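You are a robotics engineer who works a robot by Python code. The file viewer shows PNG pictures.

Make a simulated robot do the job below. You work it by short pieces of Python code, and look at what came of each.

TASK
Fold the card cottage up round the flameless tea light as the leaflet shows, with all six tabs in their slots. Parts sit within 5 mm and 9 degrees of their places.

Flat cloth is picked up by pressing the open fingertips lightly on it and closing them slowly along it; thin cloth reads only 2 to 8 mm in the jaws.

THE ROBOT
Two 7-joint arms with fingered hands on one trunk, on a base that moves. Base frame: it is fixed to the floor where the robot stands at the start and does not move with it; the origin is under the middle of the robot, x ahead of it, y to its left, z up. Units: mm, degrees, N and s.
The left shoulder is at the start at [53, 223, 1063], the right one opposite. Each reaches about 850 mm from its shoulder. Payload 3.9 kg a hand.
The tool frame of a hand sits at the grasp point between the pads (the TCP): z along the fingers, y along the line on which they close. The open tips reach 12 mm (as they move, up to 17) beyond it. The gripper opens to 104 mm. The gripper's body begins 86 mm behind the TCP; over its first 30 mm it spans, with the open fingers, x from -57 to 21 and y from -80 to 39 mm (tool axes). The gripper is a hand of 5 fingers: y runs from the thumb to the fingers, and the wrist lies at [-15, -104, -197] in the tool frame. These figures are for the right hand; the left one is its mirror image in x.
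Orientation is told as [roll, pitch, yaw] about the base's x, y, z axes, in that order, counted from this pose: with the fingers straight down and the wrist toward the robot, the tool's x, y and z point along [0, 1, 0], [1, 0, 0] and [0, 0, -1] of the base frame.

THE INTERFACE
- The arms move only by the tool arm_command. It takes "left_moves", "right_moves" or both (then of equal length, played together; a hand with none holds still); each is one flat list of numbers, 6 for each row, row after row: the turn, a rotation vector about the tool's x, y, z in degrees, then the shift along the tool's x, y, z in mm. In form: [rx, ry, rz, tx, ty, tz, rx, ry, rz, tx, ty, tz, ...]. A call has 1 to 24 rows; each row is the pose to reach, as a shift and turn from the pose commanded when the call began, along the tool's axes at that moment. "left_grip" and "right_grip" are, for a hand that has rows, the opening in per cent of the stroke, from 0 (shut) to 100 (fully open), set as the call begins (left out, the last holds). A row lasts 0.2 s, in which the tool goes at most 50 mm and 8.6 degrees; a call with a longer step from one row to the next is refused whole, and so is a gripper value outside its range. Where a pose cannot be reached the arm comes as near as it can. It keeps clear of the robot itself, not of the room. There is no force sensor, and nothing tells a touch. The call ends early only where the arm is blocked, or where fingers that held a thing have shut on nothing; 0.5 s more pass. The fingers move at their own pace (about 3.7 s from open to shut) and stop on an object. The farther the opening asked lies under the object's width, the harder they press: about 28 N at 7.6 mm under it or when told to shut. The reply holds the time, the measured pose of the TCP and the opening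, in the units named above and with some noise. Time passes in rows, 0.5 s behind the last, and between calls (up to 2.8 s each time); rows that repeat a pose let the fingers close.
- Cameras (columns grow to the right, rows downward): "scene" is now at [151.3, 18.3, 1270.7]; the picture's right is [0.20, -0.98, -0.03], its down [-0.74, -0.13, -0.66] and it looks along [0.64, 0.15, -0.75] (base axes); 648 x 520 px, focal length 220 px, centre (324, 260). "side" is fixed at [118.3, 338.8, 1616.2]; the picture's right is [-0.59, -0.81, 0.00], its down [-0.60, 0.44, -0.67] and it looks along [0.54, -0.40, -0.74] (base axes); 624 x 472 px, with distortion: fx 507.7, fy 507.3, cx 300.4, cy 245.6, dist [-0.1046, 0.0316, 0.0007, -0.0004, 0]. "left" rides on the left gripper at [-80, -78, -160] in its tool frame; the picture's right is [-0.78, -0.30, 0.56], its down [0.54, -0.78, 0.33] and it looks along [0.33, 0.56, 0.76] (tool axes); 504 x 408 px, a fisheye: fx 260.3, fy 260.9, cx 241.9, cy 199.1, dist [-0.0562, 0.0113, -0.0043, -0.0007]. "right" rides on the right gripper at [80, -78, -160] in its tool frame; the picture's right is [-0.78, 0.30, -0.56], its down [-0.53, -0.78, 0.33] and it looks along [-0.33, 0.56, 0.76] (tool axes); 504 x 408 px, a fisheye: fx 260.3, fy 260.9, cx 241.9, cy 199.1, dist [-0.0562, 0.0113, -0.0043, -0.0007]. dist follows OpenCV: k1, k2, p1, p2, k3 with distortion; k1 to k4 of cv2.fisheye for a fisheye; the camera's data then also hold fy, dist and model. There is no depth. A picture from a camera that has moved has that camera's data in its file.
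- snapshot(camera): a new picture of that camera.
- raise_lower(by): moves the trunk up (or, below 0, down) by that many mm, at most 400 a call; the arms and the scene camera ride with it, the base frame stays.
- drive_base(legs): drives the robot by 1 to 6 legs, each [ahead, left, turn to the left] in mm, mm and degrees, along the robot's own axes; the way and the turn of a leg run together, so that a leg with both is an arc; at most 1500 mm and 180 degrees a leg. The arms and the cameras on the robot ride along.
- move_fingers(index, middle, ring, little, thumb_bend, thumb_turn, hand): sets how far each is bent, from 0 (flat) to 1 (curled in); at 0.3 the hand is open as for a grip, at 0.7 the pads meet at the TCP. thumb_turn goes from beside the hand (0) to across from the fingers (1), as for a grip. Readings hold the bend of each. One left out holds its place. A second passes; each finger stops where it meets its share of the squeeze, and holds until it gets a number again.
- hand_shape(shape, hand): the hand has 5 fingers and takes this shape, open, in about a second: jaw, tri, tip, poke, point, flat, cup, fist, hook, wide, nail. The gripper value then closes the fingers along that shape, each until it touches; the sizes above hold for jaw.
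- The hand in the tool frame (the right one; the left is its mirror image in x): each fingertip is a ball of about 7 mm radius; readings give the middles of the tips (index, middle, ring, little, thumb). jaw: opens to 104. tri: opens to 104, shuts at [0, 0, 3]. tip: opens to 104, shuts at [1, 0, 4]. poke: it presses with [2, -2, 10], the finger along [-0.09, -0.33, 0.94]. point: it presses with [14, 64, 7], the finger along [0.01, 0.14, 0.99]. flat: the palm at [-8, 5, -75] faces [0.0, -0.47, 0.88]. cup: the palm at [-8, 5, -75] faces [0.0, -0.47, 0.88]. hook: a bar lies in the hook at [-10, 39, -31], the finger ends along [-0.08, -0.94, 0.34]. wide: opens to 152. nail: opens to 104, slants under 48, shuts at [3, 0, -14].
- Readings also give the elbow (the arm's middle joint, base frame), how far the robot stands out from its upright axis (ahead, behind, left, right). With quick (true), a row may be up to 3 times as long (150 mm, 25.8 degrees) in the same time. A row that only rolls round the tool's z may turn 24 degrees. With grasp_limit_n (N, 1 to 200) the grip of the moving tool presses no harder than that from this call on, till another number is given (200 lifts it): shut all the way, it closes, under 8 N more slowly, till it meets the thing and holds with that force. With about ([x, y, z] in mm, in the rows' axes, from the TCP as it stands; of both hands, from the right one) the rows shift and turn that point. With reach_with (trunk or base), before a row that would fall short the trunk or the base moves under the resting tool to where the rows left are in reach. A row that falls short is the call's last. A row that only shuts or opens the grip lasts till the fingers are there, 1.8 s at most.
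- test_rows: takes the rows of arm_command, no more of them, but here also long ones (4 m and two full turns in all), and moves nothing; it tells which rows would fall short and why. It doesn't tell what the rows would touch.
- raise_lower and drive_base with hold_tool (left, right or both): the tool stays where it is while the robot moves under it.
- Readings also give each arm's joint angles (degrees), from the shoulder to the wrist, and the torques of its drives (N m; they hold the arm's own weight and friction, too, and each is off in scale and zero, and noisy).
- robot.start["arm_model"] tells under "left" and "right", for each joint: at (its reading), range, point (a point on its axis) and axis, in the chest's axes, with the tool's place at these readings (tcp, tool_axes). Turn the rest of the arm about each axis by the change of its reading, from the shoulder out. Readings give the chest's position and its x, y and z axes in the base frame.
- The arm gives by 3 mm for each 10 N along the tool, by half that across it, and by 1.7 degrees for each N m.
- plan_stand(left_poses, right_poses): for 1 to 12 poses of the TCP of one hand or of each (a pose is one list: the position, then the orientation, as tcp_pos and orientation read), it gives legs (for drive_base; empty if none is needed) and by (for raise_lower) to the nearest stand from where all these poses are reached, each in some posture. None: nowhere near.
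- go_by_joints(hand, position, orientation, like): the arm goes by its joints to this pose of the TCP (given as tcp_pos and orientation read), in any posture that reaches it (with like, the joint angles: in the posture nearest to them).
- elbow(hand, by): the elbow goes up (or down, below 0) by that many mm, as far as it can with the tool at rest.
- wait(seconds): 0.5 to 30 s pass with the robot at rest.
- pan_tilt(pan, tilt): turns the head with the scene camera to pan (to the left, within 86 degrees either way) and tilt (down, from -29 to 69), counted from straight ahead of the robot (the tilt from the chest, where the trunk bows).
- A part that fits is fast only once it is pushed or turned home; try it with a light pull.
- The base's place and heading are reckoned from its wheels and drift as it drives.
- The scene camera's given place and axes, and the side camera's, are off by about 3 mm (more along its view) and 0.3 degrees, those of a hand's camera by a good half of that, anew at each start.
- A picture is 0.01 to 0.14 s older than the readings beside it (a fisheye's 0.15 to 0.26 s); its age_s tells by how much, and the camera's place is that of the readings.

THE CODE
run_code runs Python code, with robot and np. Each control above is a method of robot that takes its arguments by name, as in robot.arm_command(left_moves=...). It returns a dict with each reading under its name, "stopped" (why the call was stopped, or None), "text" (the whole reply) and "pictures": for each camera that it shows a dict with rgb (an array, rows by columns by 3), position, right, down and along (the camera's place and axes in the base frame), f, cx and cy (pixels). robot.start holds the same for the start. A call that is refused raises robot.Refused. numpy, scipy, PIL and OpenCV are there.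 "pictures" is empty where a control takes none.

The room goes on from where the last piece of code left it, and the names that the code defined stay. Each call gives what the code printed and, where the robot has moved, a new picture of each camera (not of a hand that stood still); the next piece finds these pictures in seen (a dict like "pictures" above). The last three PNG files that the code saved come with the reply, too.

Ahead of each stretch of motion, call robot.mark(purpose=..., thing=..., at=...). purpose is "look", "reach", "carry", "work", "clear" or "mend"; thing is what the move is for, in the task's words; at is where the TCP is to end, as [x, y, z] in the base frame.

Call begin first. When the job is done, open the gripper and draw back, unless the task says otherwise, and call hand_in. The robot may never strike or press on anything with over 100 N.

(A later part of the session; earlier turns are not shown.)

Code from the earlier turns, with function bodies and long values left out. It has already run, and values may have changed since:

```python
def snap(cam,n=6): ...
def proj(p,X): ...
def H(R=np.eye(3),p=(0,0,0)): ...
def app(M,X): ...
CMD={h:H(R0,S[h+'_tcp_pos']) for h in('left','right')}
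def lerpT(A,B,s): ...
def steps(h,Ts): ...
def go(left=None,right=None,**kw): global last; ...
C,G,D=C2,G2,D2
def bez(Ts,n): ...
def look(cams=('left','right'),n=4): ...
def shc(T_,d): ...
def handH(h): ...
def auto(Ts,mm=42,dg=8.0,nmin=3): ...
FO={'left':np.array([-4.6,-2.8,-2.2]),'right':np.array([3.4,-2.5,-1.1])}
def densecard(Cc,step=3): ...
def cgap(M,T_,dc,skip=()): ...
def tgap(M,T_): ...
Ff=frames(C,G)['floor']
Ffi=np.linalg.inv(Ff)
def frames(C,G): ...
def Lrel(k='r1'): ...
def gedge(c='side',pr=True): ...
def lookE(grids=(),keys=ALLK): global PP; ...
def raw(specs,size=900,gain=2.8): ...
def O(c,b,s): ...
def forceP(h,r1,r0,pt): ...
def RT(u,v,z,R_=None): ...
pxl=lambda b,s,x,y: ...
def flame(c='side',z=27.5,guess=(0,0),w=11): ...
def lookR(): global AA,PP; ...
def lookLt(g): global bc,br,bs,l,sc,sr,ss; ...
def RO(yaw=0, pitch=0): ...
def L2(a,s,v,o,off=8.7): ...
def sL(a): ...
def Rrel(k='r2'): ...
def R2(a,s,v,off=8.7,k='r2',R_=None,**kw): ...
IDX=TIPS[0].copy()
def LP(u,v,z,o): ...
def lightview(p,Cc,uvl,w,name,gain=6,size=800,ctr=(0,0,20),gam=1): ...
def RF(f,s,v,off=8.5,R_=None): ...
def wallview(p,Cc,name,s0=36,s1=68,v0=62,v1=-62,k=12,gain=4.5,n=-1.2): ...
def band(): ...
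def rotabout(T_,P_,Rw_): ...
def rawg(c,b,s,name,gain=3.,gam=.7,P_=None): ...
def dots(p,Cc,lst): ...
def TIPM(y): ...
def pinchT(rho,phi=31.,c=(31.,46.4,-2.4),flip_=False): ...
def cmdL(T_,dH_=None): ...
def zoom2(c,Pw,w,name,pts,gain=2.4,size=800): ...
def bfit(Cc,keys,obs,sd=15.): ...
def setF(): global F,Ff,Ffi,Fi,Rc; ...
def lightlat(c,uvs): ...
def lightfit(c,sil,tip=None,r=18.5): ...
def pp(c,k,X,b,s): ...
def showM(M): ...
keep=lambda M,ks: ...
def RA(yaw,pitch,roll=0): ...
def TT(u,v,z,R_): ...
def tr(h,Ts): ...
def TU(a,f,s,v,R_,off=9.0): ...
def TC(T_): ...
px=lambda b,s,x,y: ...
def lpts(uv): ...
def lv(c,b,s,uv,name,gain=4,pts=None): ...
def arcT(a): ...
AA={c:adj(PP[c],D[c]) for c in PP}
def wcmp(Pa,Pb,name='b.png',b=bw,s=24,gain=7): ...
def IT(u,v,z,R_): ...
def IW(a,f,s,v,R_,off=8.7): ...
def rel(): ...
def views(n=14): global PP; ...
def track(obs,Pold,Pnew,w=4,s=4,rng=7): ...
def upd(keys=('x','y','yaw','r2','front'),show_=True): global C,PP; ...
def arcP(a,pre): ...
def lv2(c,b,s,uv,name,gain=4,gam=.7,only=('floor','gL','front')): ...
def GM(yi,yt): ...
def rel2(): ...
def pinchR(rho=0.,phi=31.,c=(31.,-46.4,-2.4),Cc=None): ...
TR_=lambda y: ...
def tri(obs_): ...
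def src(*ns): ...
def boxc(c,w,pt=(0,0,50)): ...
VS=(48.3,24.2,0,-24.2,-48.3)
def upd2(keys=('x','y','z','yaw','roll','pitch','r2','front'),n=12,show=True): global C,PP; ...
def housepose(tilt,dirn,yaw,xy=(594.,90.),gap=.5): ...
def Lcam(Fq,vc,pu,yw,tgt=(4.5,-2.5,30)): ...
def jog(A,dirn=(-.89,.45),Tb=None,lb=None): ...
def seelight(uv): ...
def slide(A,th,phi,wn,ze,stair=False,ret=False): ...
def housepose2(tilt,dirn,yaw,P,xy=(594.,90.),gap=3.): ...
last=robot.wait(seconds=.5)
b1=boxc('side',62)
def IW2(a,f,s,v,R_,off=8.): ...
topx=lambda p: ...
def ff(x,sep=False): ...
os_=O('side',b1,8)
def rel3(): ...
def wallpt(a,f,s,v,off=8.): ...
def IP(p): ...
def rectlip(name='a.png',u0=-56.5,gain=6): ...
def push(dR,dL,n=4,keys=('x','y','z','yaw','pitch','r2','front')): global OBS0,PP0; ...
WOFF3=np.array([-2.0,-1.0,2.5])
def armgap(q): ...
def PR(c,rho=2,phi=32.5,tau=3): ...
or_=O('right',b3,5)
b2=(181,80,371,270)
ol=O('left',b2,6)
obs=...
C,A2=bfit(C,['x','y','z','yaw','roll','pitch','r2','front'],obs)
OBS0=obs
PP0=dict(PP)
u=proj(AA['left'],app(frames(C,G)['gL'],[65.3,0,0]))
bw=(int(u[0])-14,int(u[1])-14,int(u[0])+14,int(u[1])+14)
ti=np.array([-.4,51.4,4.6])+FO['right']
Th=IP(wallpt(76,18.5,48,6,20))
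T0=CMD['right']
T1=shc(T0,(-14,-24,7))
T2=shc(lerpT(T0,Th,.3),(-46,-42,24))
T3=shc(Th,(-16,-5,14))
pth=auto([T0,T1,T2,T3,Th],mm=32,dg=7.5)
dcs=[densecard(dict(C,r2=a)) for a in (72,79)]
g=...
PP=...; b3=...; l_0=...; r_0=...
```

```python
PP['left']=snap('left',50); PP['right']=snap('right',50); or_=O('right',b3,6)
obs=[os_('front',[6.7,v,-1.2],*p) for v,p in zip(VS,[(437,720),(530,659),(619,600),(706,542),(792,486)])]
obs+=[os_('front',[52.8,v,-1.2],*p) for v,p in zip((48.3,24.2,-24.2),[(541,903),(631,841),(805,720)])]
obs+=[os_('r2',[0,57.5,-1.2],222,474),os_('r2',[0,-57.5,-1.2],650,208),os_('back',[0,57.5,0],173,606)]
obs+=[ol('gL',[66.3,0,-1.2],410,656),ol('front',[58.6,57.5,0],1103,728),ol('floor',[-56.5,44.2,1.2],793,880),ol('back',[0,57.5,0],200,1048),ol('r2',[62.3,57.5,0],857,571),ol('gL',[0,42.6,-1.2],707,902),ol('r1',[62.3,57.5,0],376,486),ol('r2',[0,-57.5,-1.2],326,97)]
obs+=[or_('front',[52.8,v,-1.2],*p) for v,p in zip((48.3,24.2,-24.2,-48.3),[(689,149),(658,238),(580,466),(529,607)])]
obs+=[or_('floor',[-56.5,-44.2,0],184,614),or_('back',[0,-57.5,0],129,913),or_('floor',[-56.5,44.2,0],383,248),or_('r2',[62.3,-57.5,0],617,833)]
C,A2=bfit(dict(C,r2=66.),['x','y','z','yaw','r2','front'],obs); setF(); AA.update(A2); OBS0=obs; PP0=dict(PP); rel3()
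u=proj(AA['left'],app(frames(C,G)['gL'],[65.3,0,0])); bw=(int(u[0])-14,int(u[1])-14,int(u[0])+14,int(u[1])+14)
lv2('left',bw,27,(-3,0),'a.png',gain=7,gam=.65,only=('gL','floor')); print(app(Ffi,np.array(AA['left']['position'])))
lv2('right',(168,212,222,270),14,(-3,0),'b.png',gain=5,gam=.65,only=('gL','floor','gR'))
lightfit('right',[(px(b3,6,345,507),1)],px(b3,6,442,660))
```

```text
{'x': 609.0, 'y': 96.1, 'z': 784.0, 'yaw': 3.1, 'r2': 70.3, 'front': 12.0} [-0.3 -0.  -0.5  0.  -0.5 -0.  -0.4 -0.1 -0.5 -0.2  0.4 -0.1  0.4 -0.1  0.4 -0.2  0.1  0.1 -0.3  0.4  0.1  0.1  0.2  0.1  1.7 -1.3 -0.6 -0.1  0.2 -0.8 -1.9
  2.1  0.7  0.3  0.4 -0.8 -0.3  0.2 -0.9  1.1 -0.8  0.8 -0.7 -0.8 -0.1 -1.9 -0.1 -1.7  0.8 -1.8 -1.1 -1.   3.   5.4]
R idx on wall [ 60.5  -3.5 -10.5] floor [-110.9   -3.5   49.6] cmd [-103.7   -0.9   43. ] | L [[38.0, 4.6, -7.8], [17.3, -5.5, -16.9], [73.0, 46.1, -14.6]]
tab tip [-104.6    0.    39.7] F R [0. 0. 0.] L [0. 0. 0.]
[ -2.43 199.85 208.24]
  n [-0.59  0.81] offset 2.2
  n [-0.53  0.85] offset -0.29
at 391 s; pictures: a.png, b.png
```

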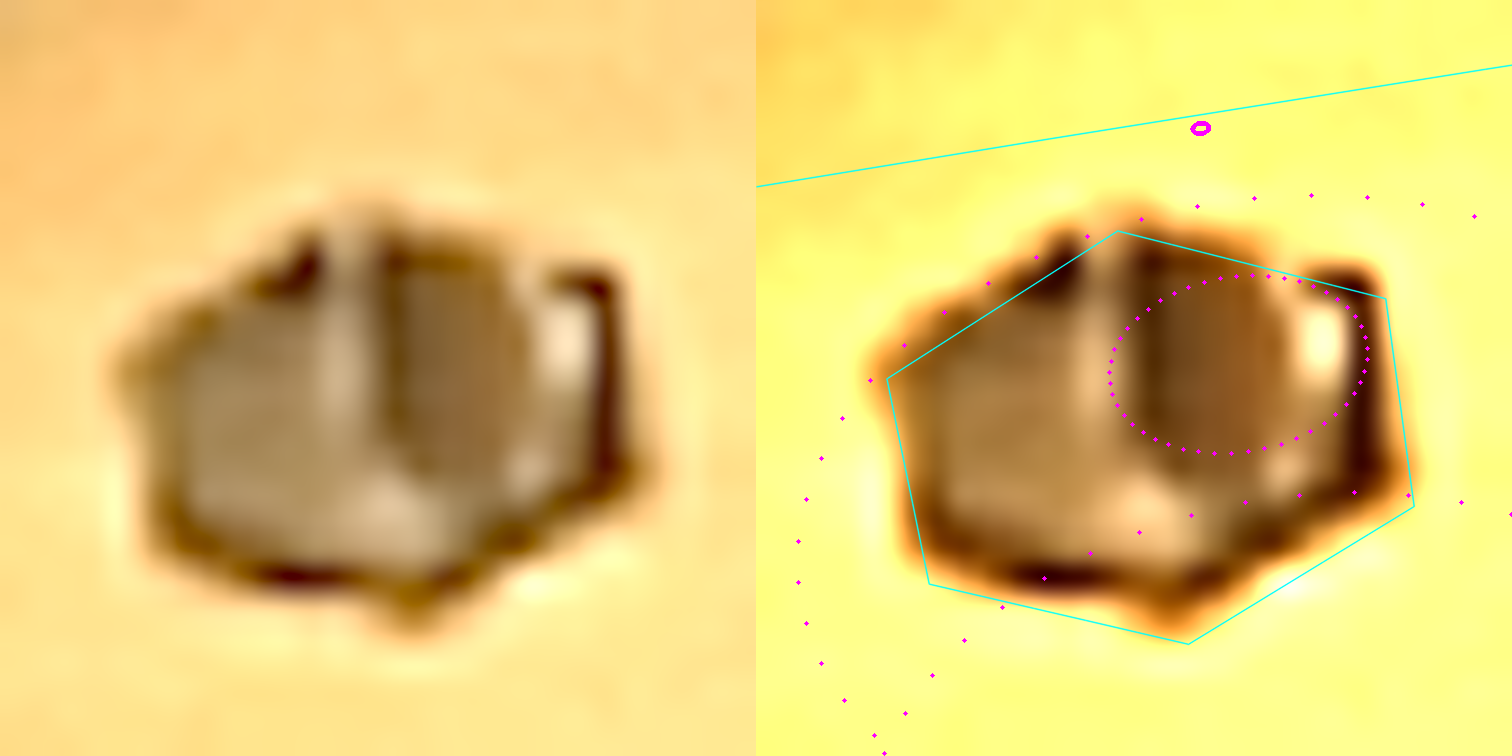

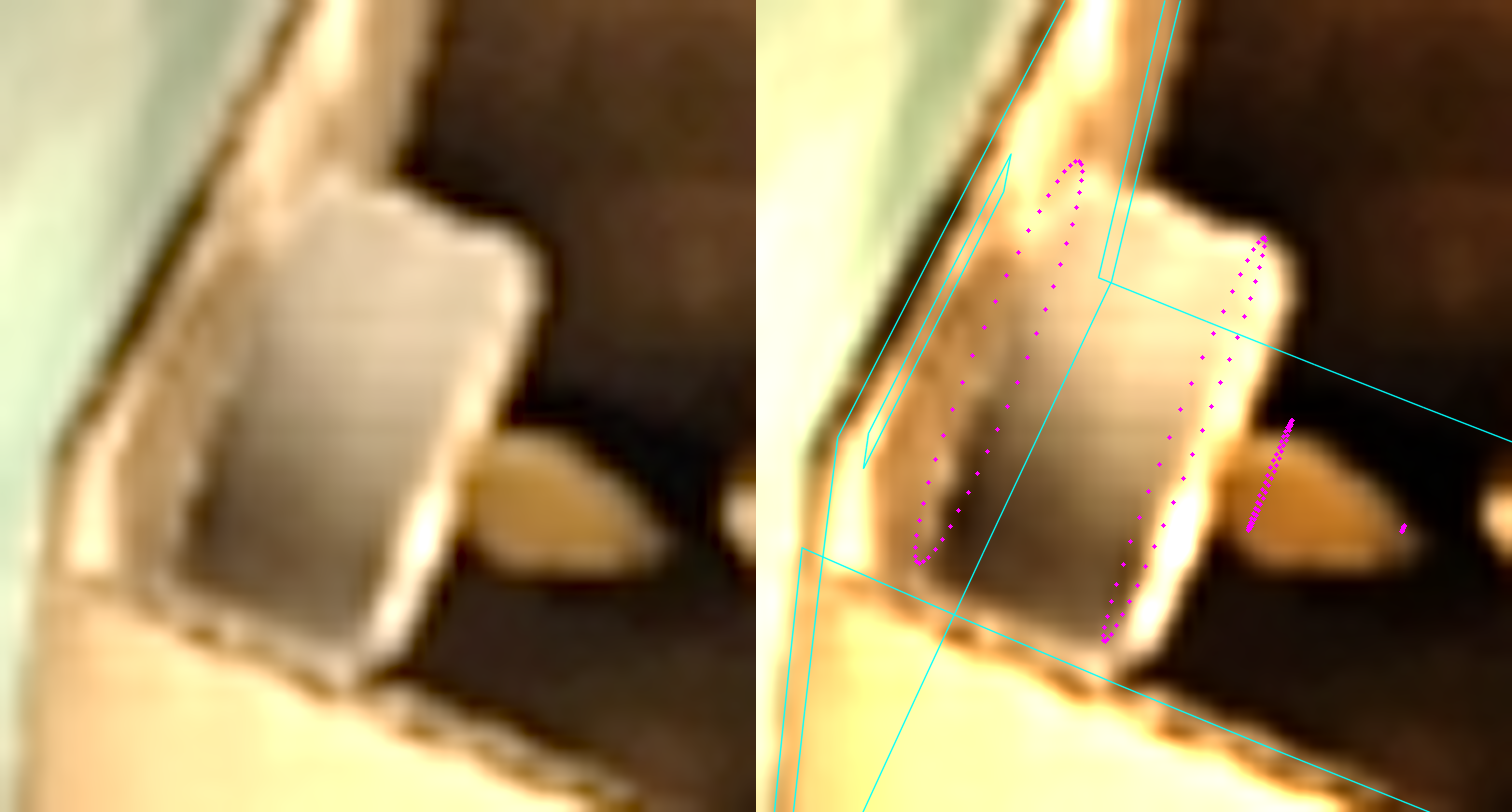

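```python
obs=OBS0[:-1]+[or_('gR',[0,-42.6,-1.2],176,661),or_('gR',[59,-42.6,-1.2],528,812)]
C,A2=bfit(C,['x','y','z','yaw','r2','front'],obs); setF(); AA.update(A2); OBS0=obs; rel3()
lv2('left',bw,27,(-2.7,0),'a.png',gain=7,gam=.65,only=('gL','floor')); print(app(Ffi,np.array(AA['left']['position'])))
lv2('right',(168,212,222,270),14,(-2.7,0),'b.png',gain=5,gam=.65,only=('gL','floor','gR'))
lightfit('right',[(px(b3,6,345,507),1)],px(b3,6,442,660))
X,e=tri([('left',px(b2,6,995,460)),('right',px(b3,6,645,330)),('side',px(b1,8,722,787))]); print('idx',app(Ffi,X).round(1),app(np.linalg.inv(frames(C,G)['front']),X).round(1),e)
```

```text
{'x': 607.8, 'y': 96.3, 'z': 785.1, 'yaw': 3.0, 'r2': 68.3, 'front': 18.2} [-0.  -0.1 -0.3 -0.  -0.2 -0.1 -0.1 -0.1 -0.1 -0.2  0.  -0.1 -0.  -0.1 -0.  -0.1  0.1  0.2 -0.1  0.5  0.2  0.2  0.1  0.3 -0.   0.2 -0.4  0.1  0.3 -0.6 -0.6
  0.1  0.9  0.4  0.2 -0.5 -0.3  0.   0.1  0.7  0.1  0.7 -0.   0.1  0.3 -0.2 -0.2 -0.4  0.5  0.6 -0.2 -1.5 -0.3  0.4 -0.1 -0.4]
R idx on wall [56.5  1.3 -7.5] floor [-104.6    1.3   48.1] cmd [-102.6   -1.3   42. ] | L [[37.9, 4.2, -7.6], [17.2, -5.9, -16.8], [73.0, 45.6, -14.4]]
tab tip [-102.6    0.    38.2] F R [0. 0. 0.] L [0. 0. 0.]
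[ -3.03 199.28 208.22]
  n [-0.59  0.81] offset 2.7
  n [-0.53  0.85] offset 0.76
idx [-102.8    0.4   48.3] [55.   0.4 -6.5] [-1.4  0.5  0.8 -0.5  1.2  0.4]
at 391 s; pictures: a.png, b.png
```

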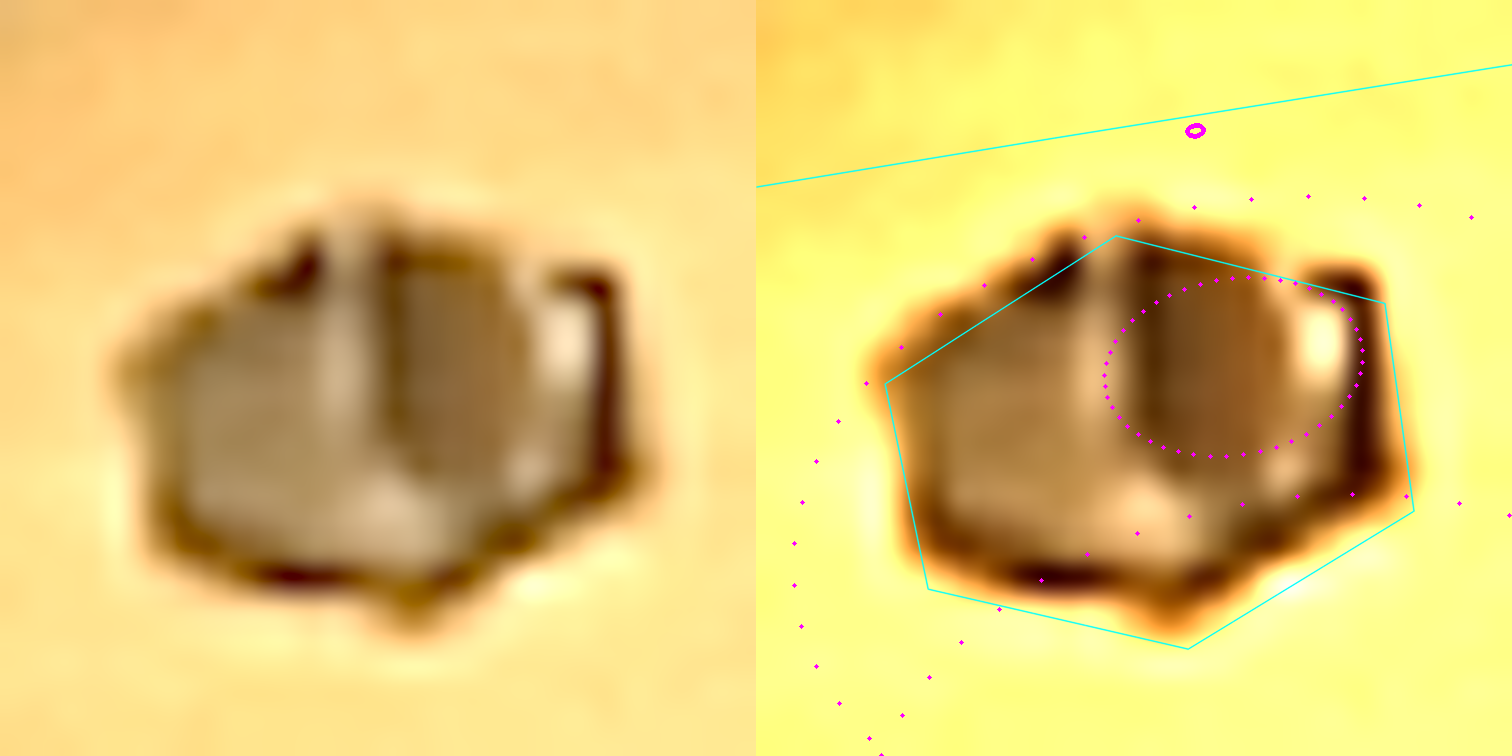

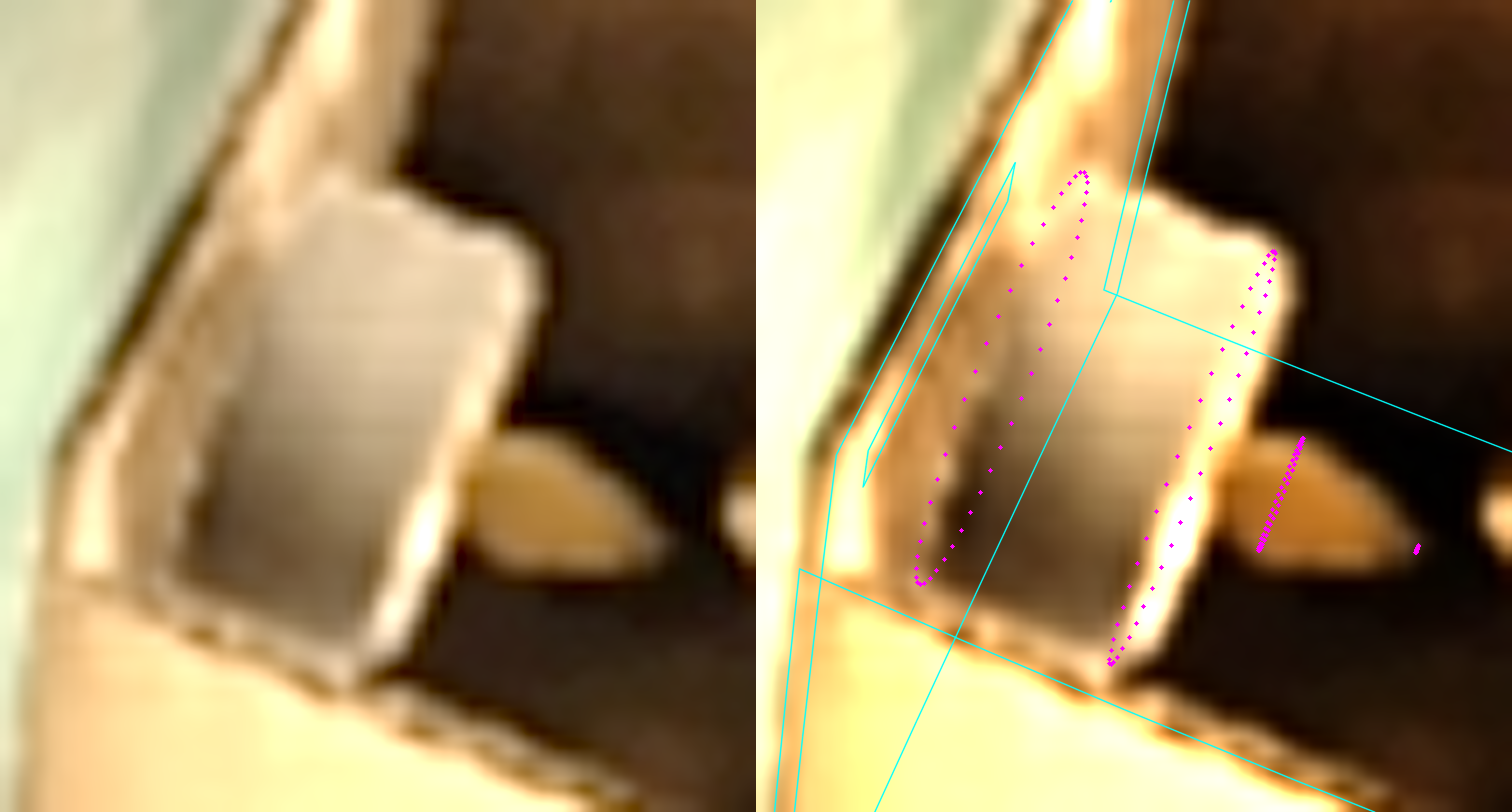

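```python
Ff0=Ff.copy(); Rw0=CMD['right'][:3,:3].copy(); Rw1=RA(10,22,0); L0=CMD['left'].copy()
plan=[(70.5,18.7,55,.25),(74,19.5,54,.48),(78,20.5,53.2,.58),(82,21.5,52.5,.65),(84.5,24,51.8,.72),(85,29,51,.85),(85,35,50,.96),(85,41,48.8,1.),(85,46,47.6,1.),(85,48.5,47,1.)]
Rs=[];Ls=[]
for i,(a,f,s_,l) in enumerate(plan):
    w=np.clip((l-.55)/.45,0,1); k=(i+1)/len(plan); IO2=np.array([-1.5,2.2,6.2])*(1-w)+np.array([-3.7,3,5.2])*w
    Rw=lerpT(H(Rw0),H(Rw1),k)[:3,:3]; Rs.append(IP(wallpt(a,f,s_,1+2.5*k,7.2))); Ls.append(shc(L0,np.array([-3,0,-11.])*l))
print(steps('right',Rs),tr('right',Rs)[:24],tgap(TR_(51),shc(Rs[-1],(-3,0,3.3))),wallpt(85,48.5,47,3.5,7.2))
robot.mark(purpose='work',thing='front wall of the card cottage',at=Rs[-1][:3,3].round().tolist())
go(left=Ls+[Ls[-1]],right=Rs+[Rs[-1]])
PP=look(('left','right','side'),20)
rawg('side',b1,8,'a.png',gain=1.7,gam=.8); rawg('left',b2,6,'b.png',gain=2.8,gam=.7); rawg('right',b3,6,'c.png',gain=3.5,gam=.7)
print('F R',forceP('right',last,r_0,ti)[0],'L',forceP('left',last,l_0,IDX)[0])
```

```text
(10, np.float64(8.9), np.float64(0.1)) every row is in reach
ri (11, 'idx0', 103, 'thumb0') [-56.35   3.5   17.56]
t 393.7 stopped None
left tcp [609.6, 188.7, 824.6] [-30.2, -11.7, -74.7] err [-0.41 -1.66  5.66 -0.73  0.01  0.74] open 0.0
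   q [63.4, 57.5, -55.4, 83.6, 126.9, -79.4, -44.7] tau [11.5, 5.81, 4.32, 2.93, 0.52, -0.97, -0.34]
   bend [0.0, 0.0, 0.0, 0.0, 0.7, 0.0] tips [[-12.2, 100.2, -29.2], [11.6, 107.4, -20.1], [33.1, 97.9, -24.4], [54.6, 74.8, -36.5], [-43.0, 56.7, -46.9]]
right tcp [564.0, 45.1, 801.2] [-68.1, -0.2, 103.2] err [-0.14 -0.82 -0.31  0.22 -0.05  0.23] open 90.7
   q [97.5, 20.5, -126.4, 123.6, -26.6, -47.4, 37.9] tau [11.47, -0.05, 5.43, 0.49, -0.86, -0.93, 0.11]
   bend [0.35, 0.93, 0.95, 0.96, 0.35, 0.98] tips [[-0.5, 51.7, 3.8], [-9.2, -5.1, -46.8], [-24.8, -7.0, -55.7], [-36.3, -8.0, -62.5], [0.2, -51.9, 3.1]]
F R [-1.8  1.8 -1.4] L [ 3.9 -0.2  3.3]
at 394 s; pictures: scene, right, left, side, a.png, b.png, c.png
```

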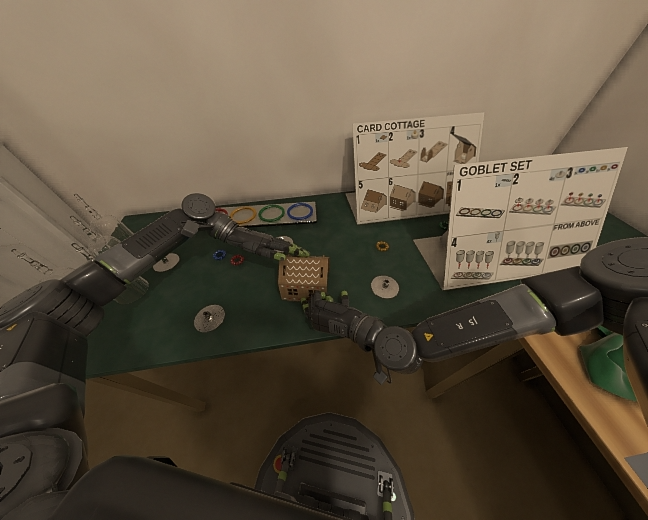

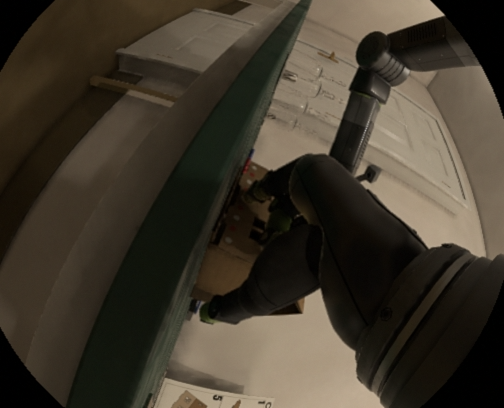

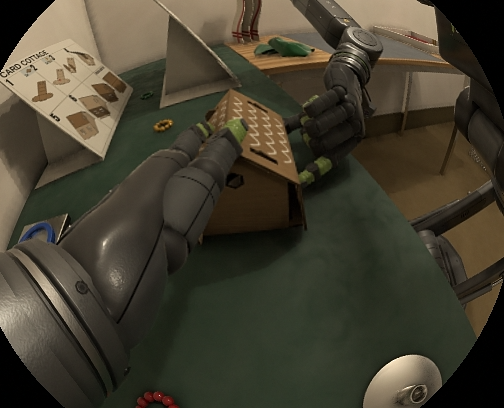

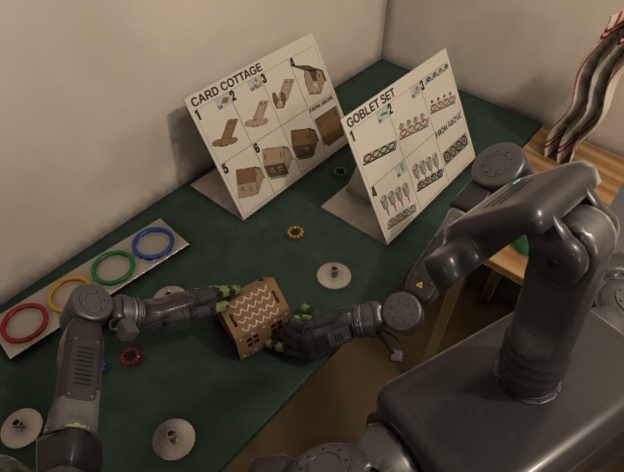

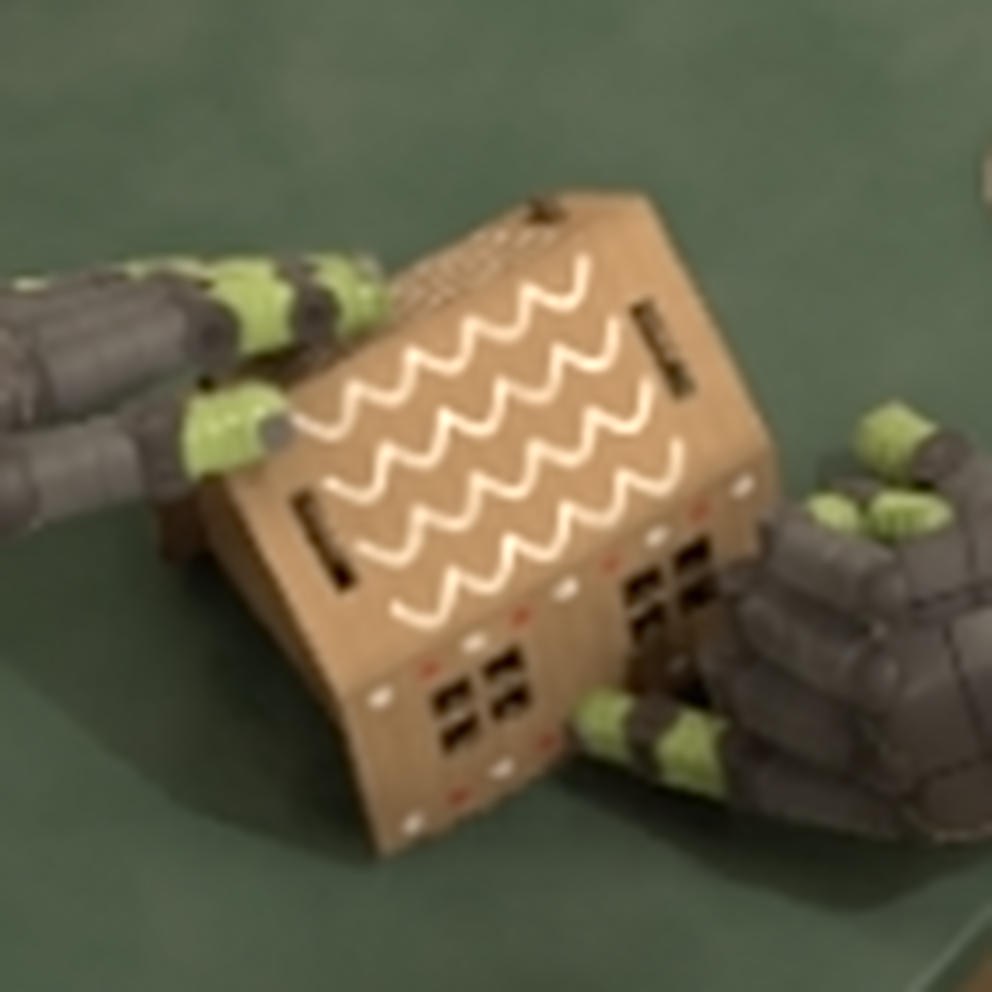

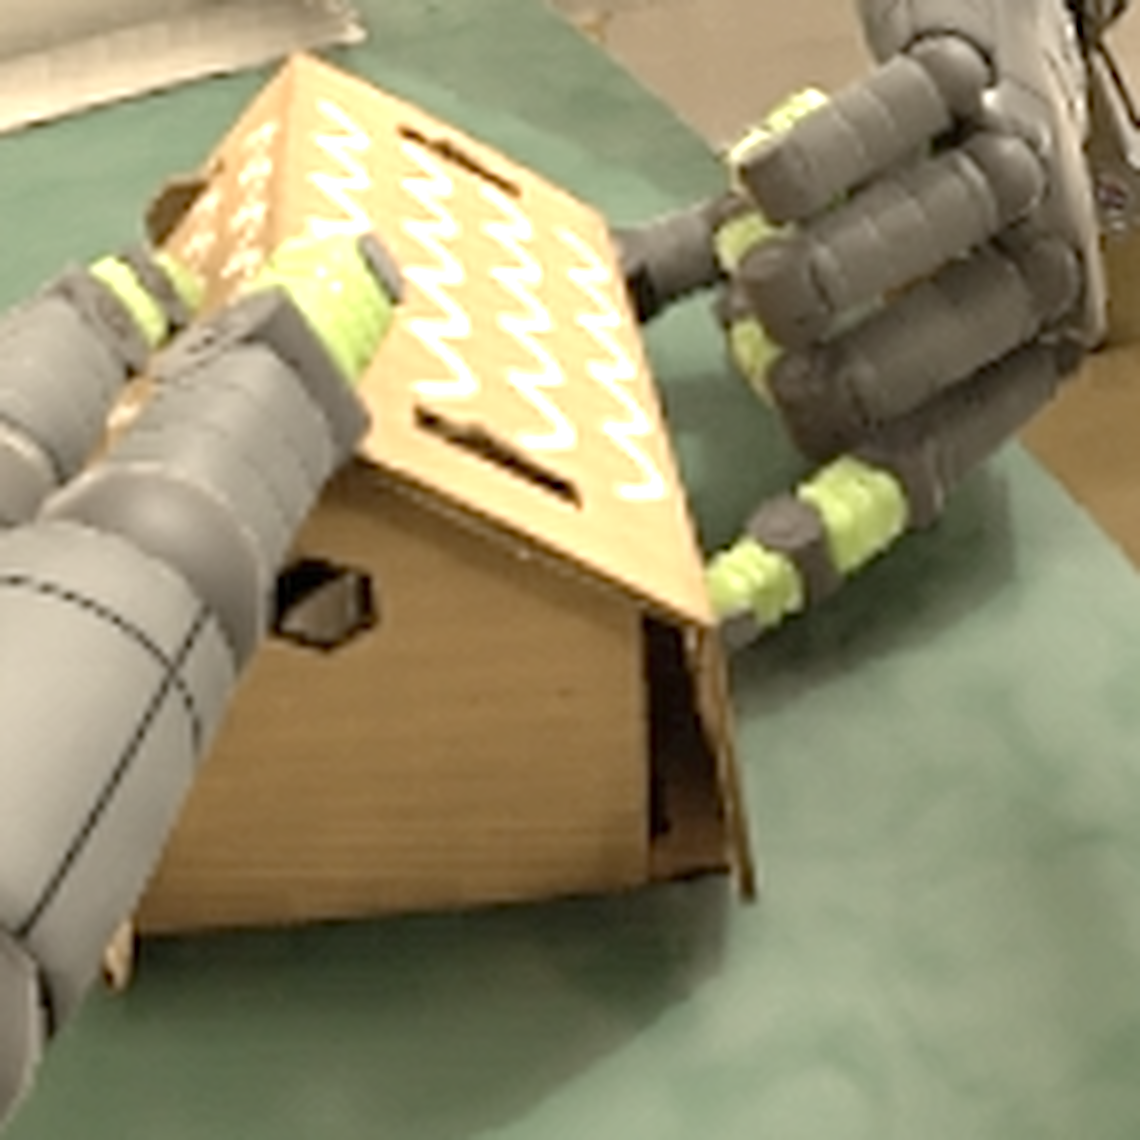

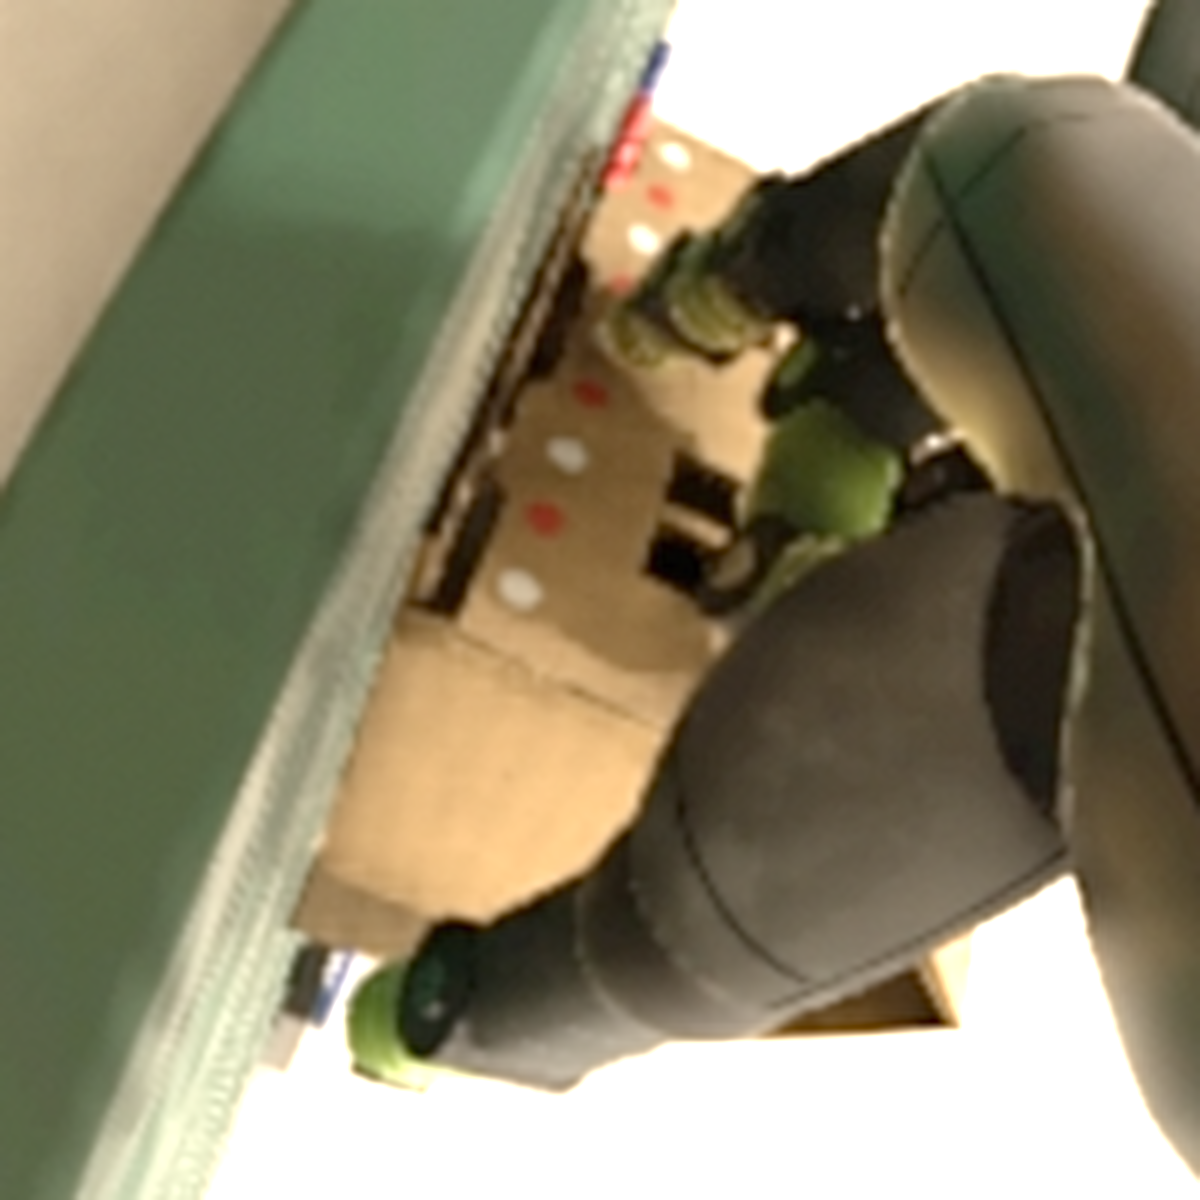

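```python
PP['left']=snap('left',50); PP['right']=snap('right',40)
obs=[os_('front',[6.7,v,-1.2],*p) for v,p in zip(VS,[(380,695),(475,641),(566,588),(656,537),(743,487)])]
obs+=[os_('front',[52.8,v,-1.2],*p) for v,p in zip(VS,[(413,824),(502,769)])]
obs+=[os_('r2',[0,-57.5,-1.2],645,196),os_('back',[0,57.5,0],168,566),os_('r2',[62.3,57.5,-1.2],340,697),os_('r2',[62.3,-57.5,-1.2],775,447)]
obs+=[ol('gL',[66.3,0,-1.2],322,604),ol('front',[58.6,57.5,0],749,901),ol('back',[0,57.5,0],115,994),ol('r2',[62.3,57.5,0],708,626),ol('gL',[0,42.6,-1.2],645,887),ol('r2',[0,-57.5,-1.2],297,52),ol('r2',[62.3,-57.5,-1.2],602,216)]
obs+=[or_('front',[52.8,v,-1.2],*p) for v,p in zip((48.3,24.2,-24.2,-48.3),[(676,155),(645,238),(567,455),(520,588)])]
obs+=[or_('floor',[-56.5,-44.2,0],427,532),or_('back',[0,-57.5,0],293,924),or_('floor',[-56.5,44.2,0],594,150),or_('r2',[0,-57.5,-1.2],958,1025)]
C,A2=bfit(dict(C,r2=84.,front=42.),['x','y','z','yaw','pitch','r2','front'],obs); setF(); AA.update(A2); OBS0=obs; PP0=dict(PP); rel3()
u=proj(AA['left'],app(frames(C,G)['gL'],[65.3,0,0])); bw=(int(u[0])-14,int(u[1])-14,int(u[0])+14,int(u[1])+14)
lv2('left',bw,27,(-8,0),'b.png',gain=7,gam=.65,only=('gL','floor')); print(app(Ffi,np.array(AA['left']['position']))); _=rectlip()
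```

```text
{'x': 616.1, 'y': 94.7, 'z': 784.5, 'yaw': -0.3, 'pitch': -0.6, 'r2': 83.1, 'front': 43.7} [ 0.2  0.2 -0.1  0.2 -0.   0.1 -0.1 -0.1  0.  -0.3  0.1 -0.2  0.2 -0.   0.2  0.6 -0.4  0.1 -0.1 -0.2 -0.4 -0.6 -0.1  0.1  0.3  0.5  0.2 -0.4 -0.4  0.1  0.2
 -0.2  0.8  0.3 -0.8 -0.5 -0.   0.3  0.1  0.5  0.3 -0.   0.2  0.2 -0.5 -0.2  0.1 -0.3 -0.5 -0.6  0.3  0.1]
R idx on wall [48.9  0.9 -8.8] floor [-64.9   0.9  18.9] cmd [-60.7  -1.   13.5] | L [[40.5, 5.1, -6.5], [14.8, -1.4, -6.6], [76.9, 47.4, -0.5]]
tab tip [-56.8  -0.    4.9] F R [-1.9  1.6 -1.4] L [ 3.9 -0.   3.3]
[-23.04 202.56 198.13]
at 394 s; pictures: b.png, a.png
```

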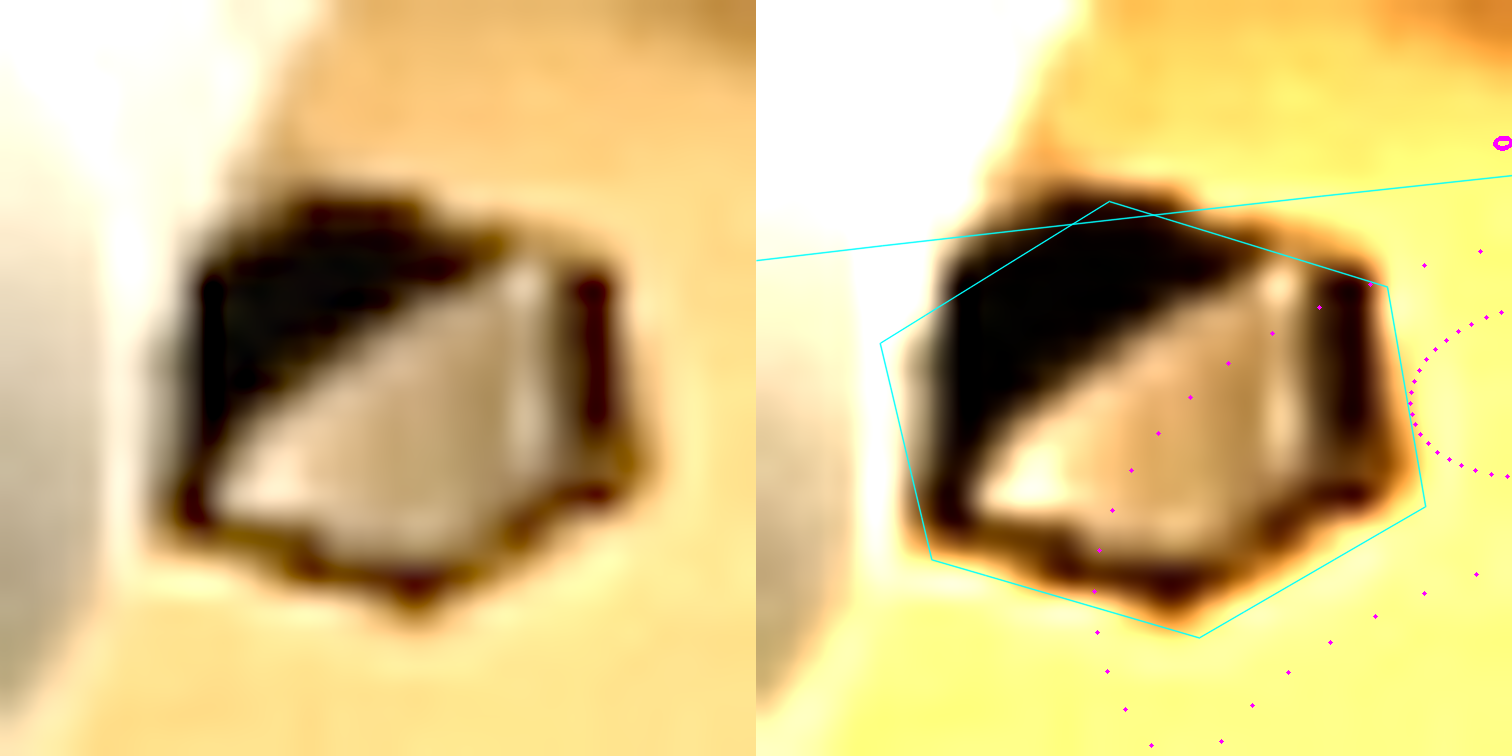

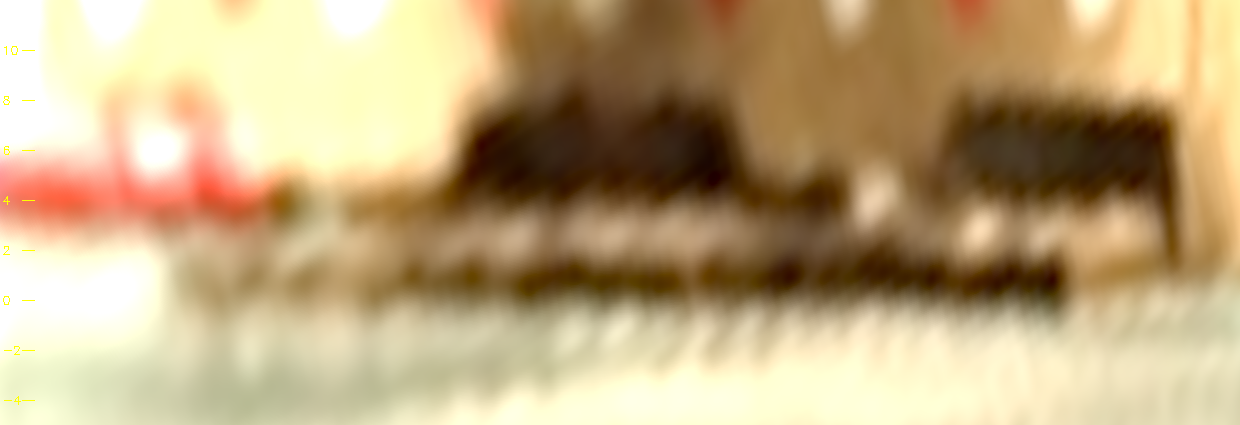

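```python
TR1=shc(CMD['right'],(10,0,-.5)); TL1=shc(CMD['left'],(-3,0,-1))
go(left=bez([CMD['left'],TL1],5)+[TL1],right=bez([CMD['right'],TR1],5)+[TR1])
PP=look(('left','right','side'),20)
rawg('side',b1,8,'a.png',gain=1.7,gam=.8); rawg('left',b2,6,'b.png',gain=2.8,gam=.7); rawg('right',b3,6,'c.png',gain=3.8,gam=.7)
print('F R',forceP('right',last,r_0,ti)[0],'L',forceP('left',last,l_0,IDX)[0])
```

```text
t 395.4 stopped None
left tcp [609.1, 188.3, 826.1] [-30.2, -12.7, -74.2] err [ 2.09 -2.08  8.16 -1.69 -0.26  1.23] open 0.0
   q [62.8, 58.0, -54.9, 84.0, 127.8, -78.8, -45.1] tau [8.86, 5.37, 1.75, 2.84, -0.79, -1.87, -0.43]
   bend [0.0, 0.01, 0.0, 0.0, 0.71, 0.0] tips [[-10.8, 96.6, -25.8], [10.1, 104.4, -17.5], [33.1, 97.9, -24.4], [54.6, 74.8, -36.5], [-39.7, 55.9, -47.3]]
right tcp [572.4, 44.7, 801.0] [-68.0, 0.0, 103.5] err [-1.74 -1.16 -0.01  0.   -0.    0.53] open 90.4
   q [97.7, 20.7, -125.9, 122.0, -26.7, -45.2, 38.3] tau [12.51, 0.78, 6.56, -0.76, -0.93, -1.29, 0.18]
   bend [0.35, 0.93, 0.95, 0.96, 0.35, 0.98] tips [[0.5, 50.9, 4.1], [-9.2, -5.1, -46.8], [-24.8, -7.0, -55.7], [-36.3, -8.0, -62.5], [0.2, -51.9, 3.1]]
F R [-5.  -0.7 -1.2] L [ 6.3 -0.3  9. ]
at 395 s; pictures: scene, right, side, a.png, b.png, c.png
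```

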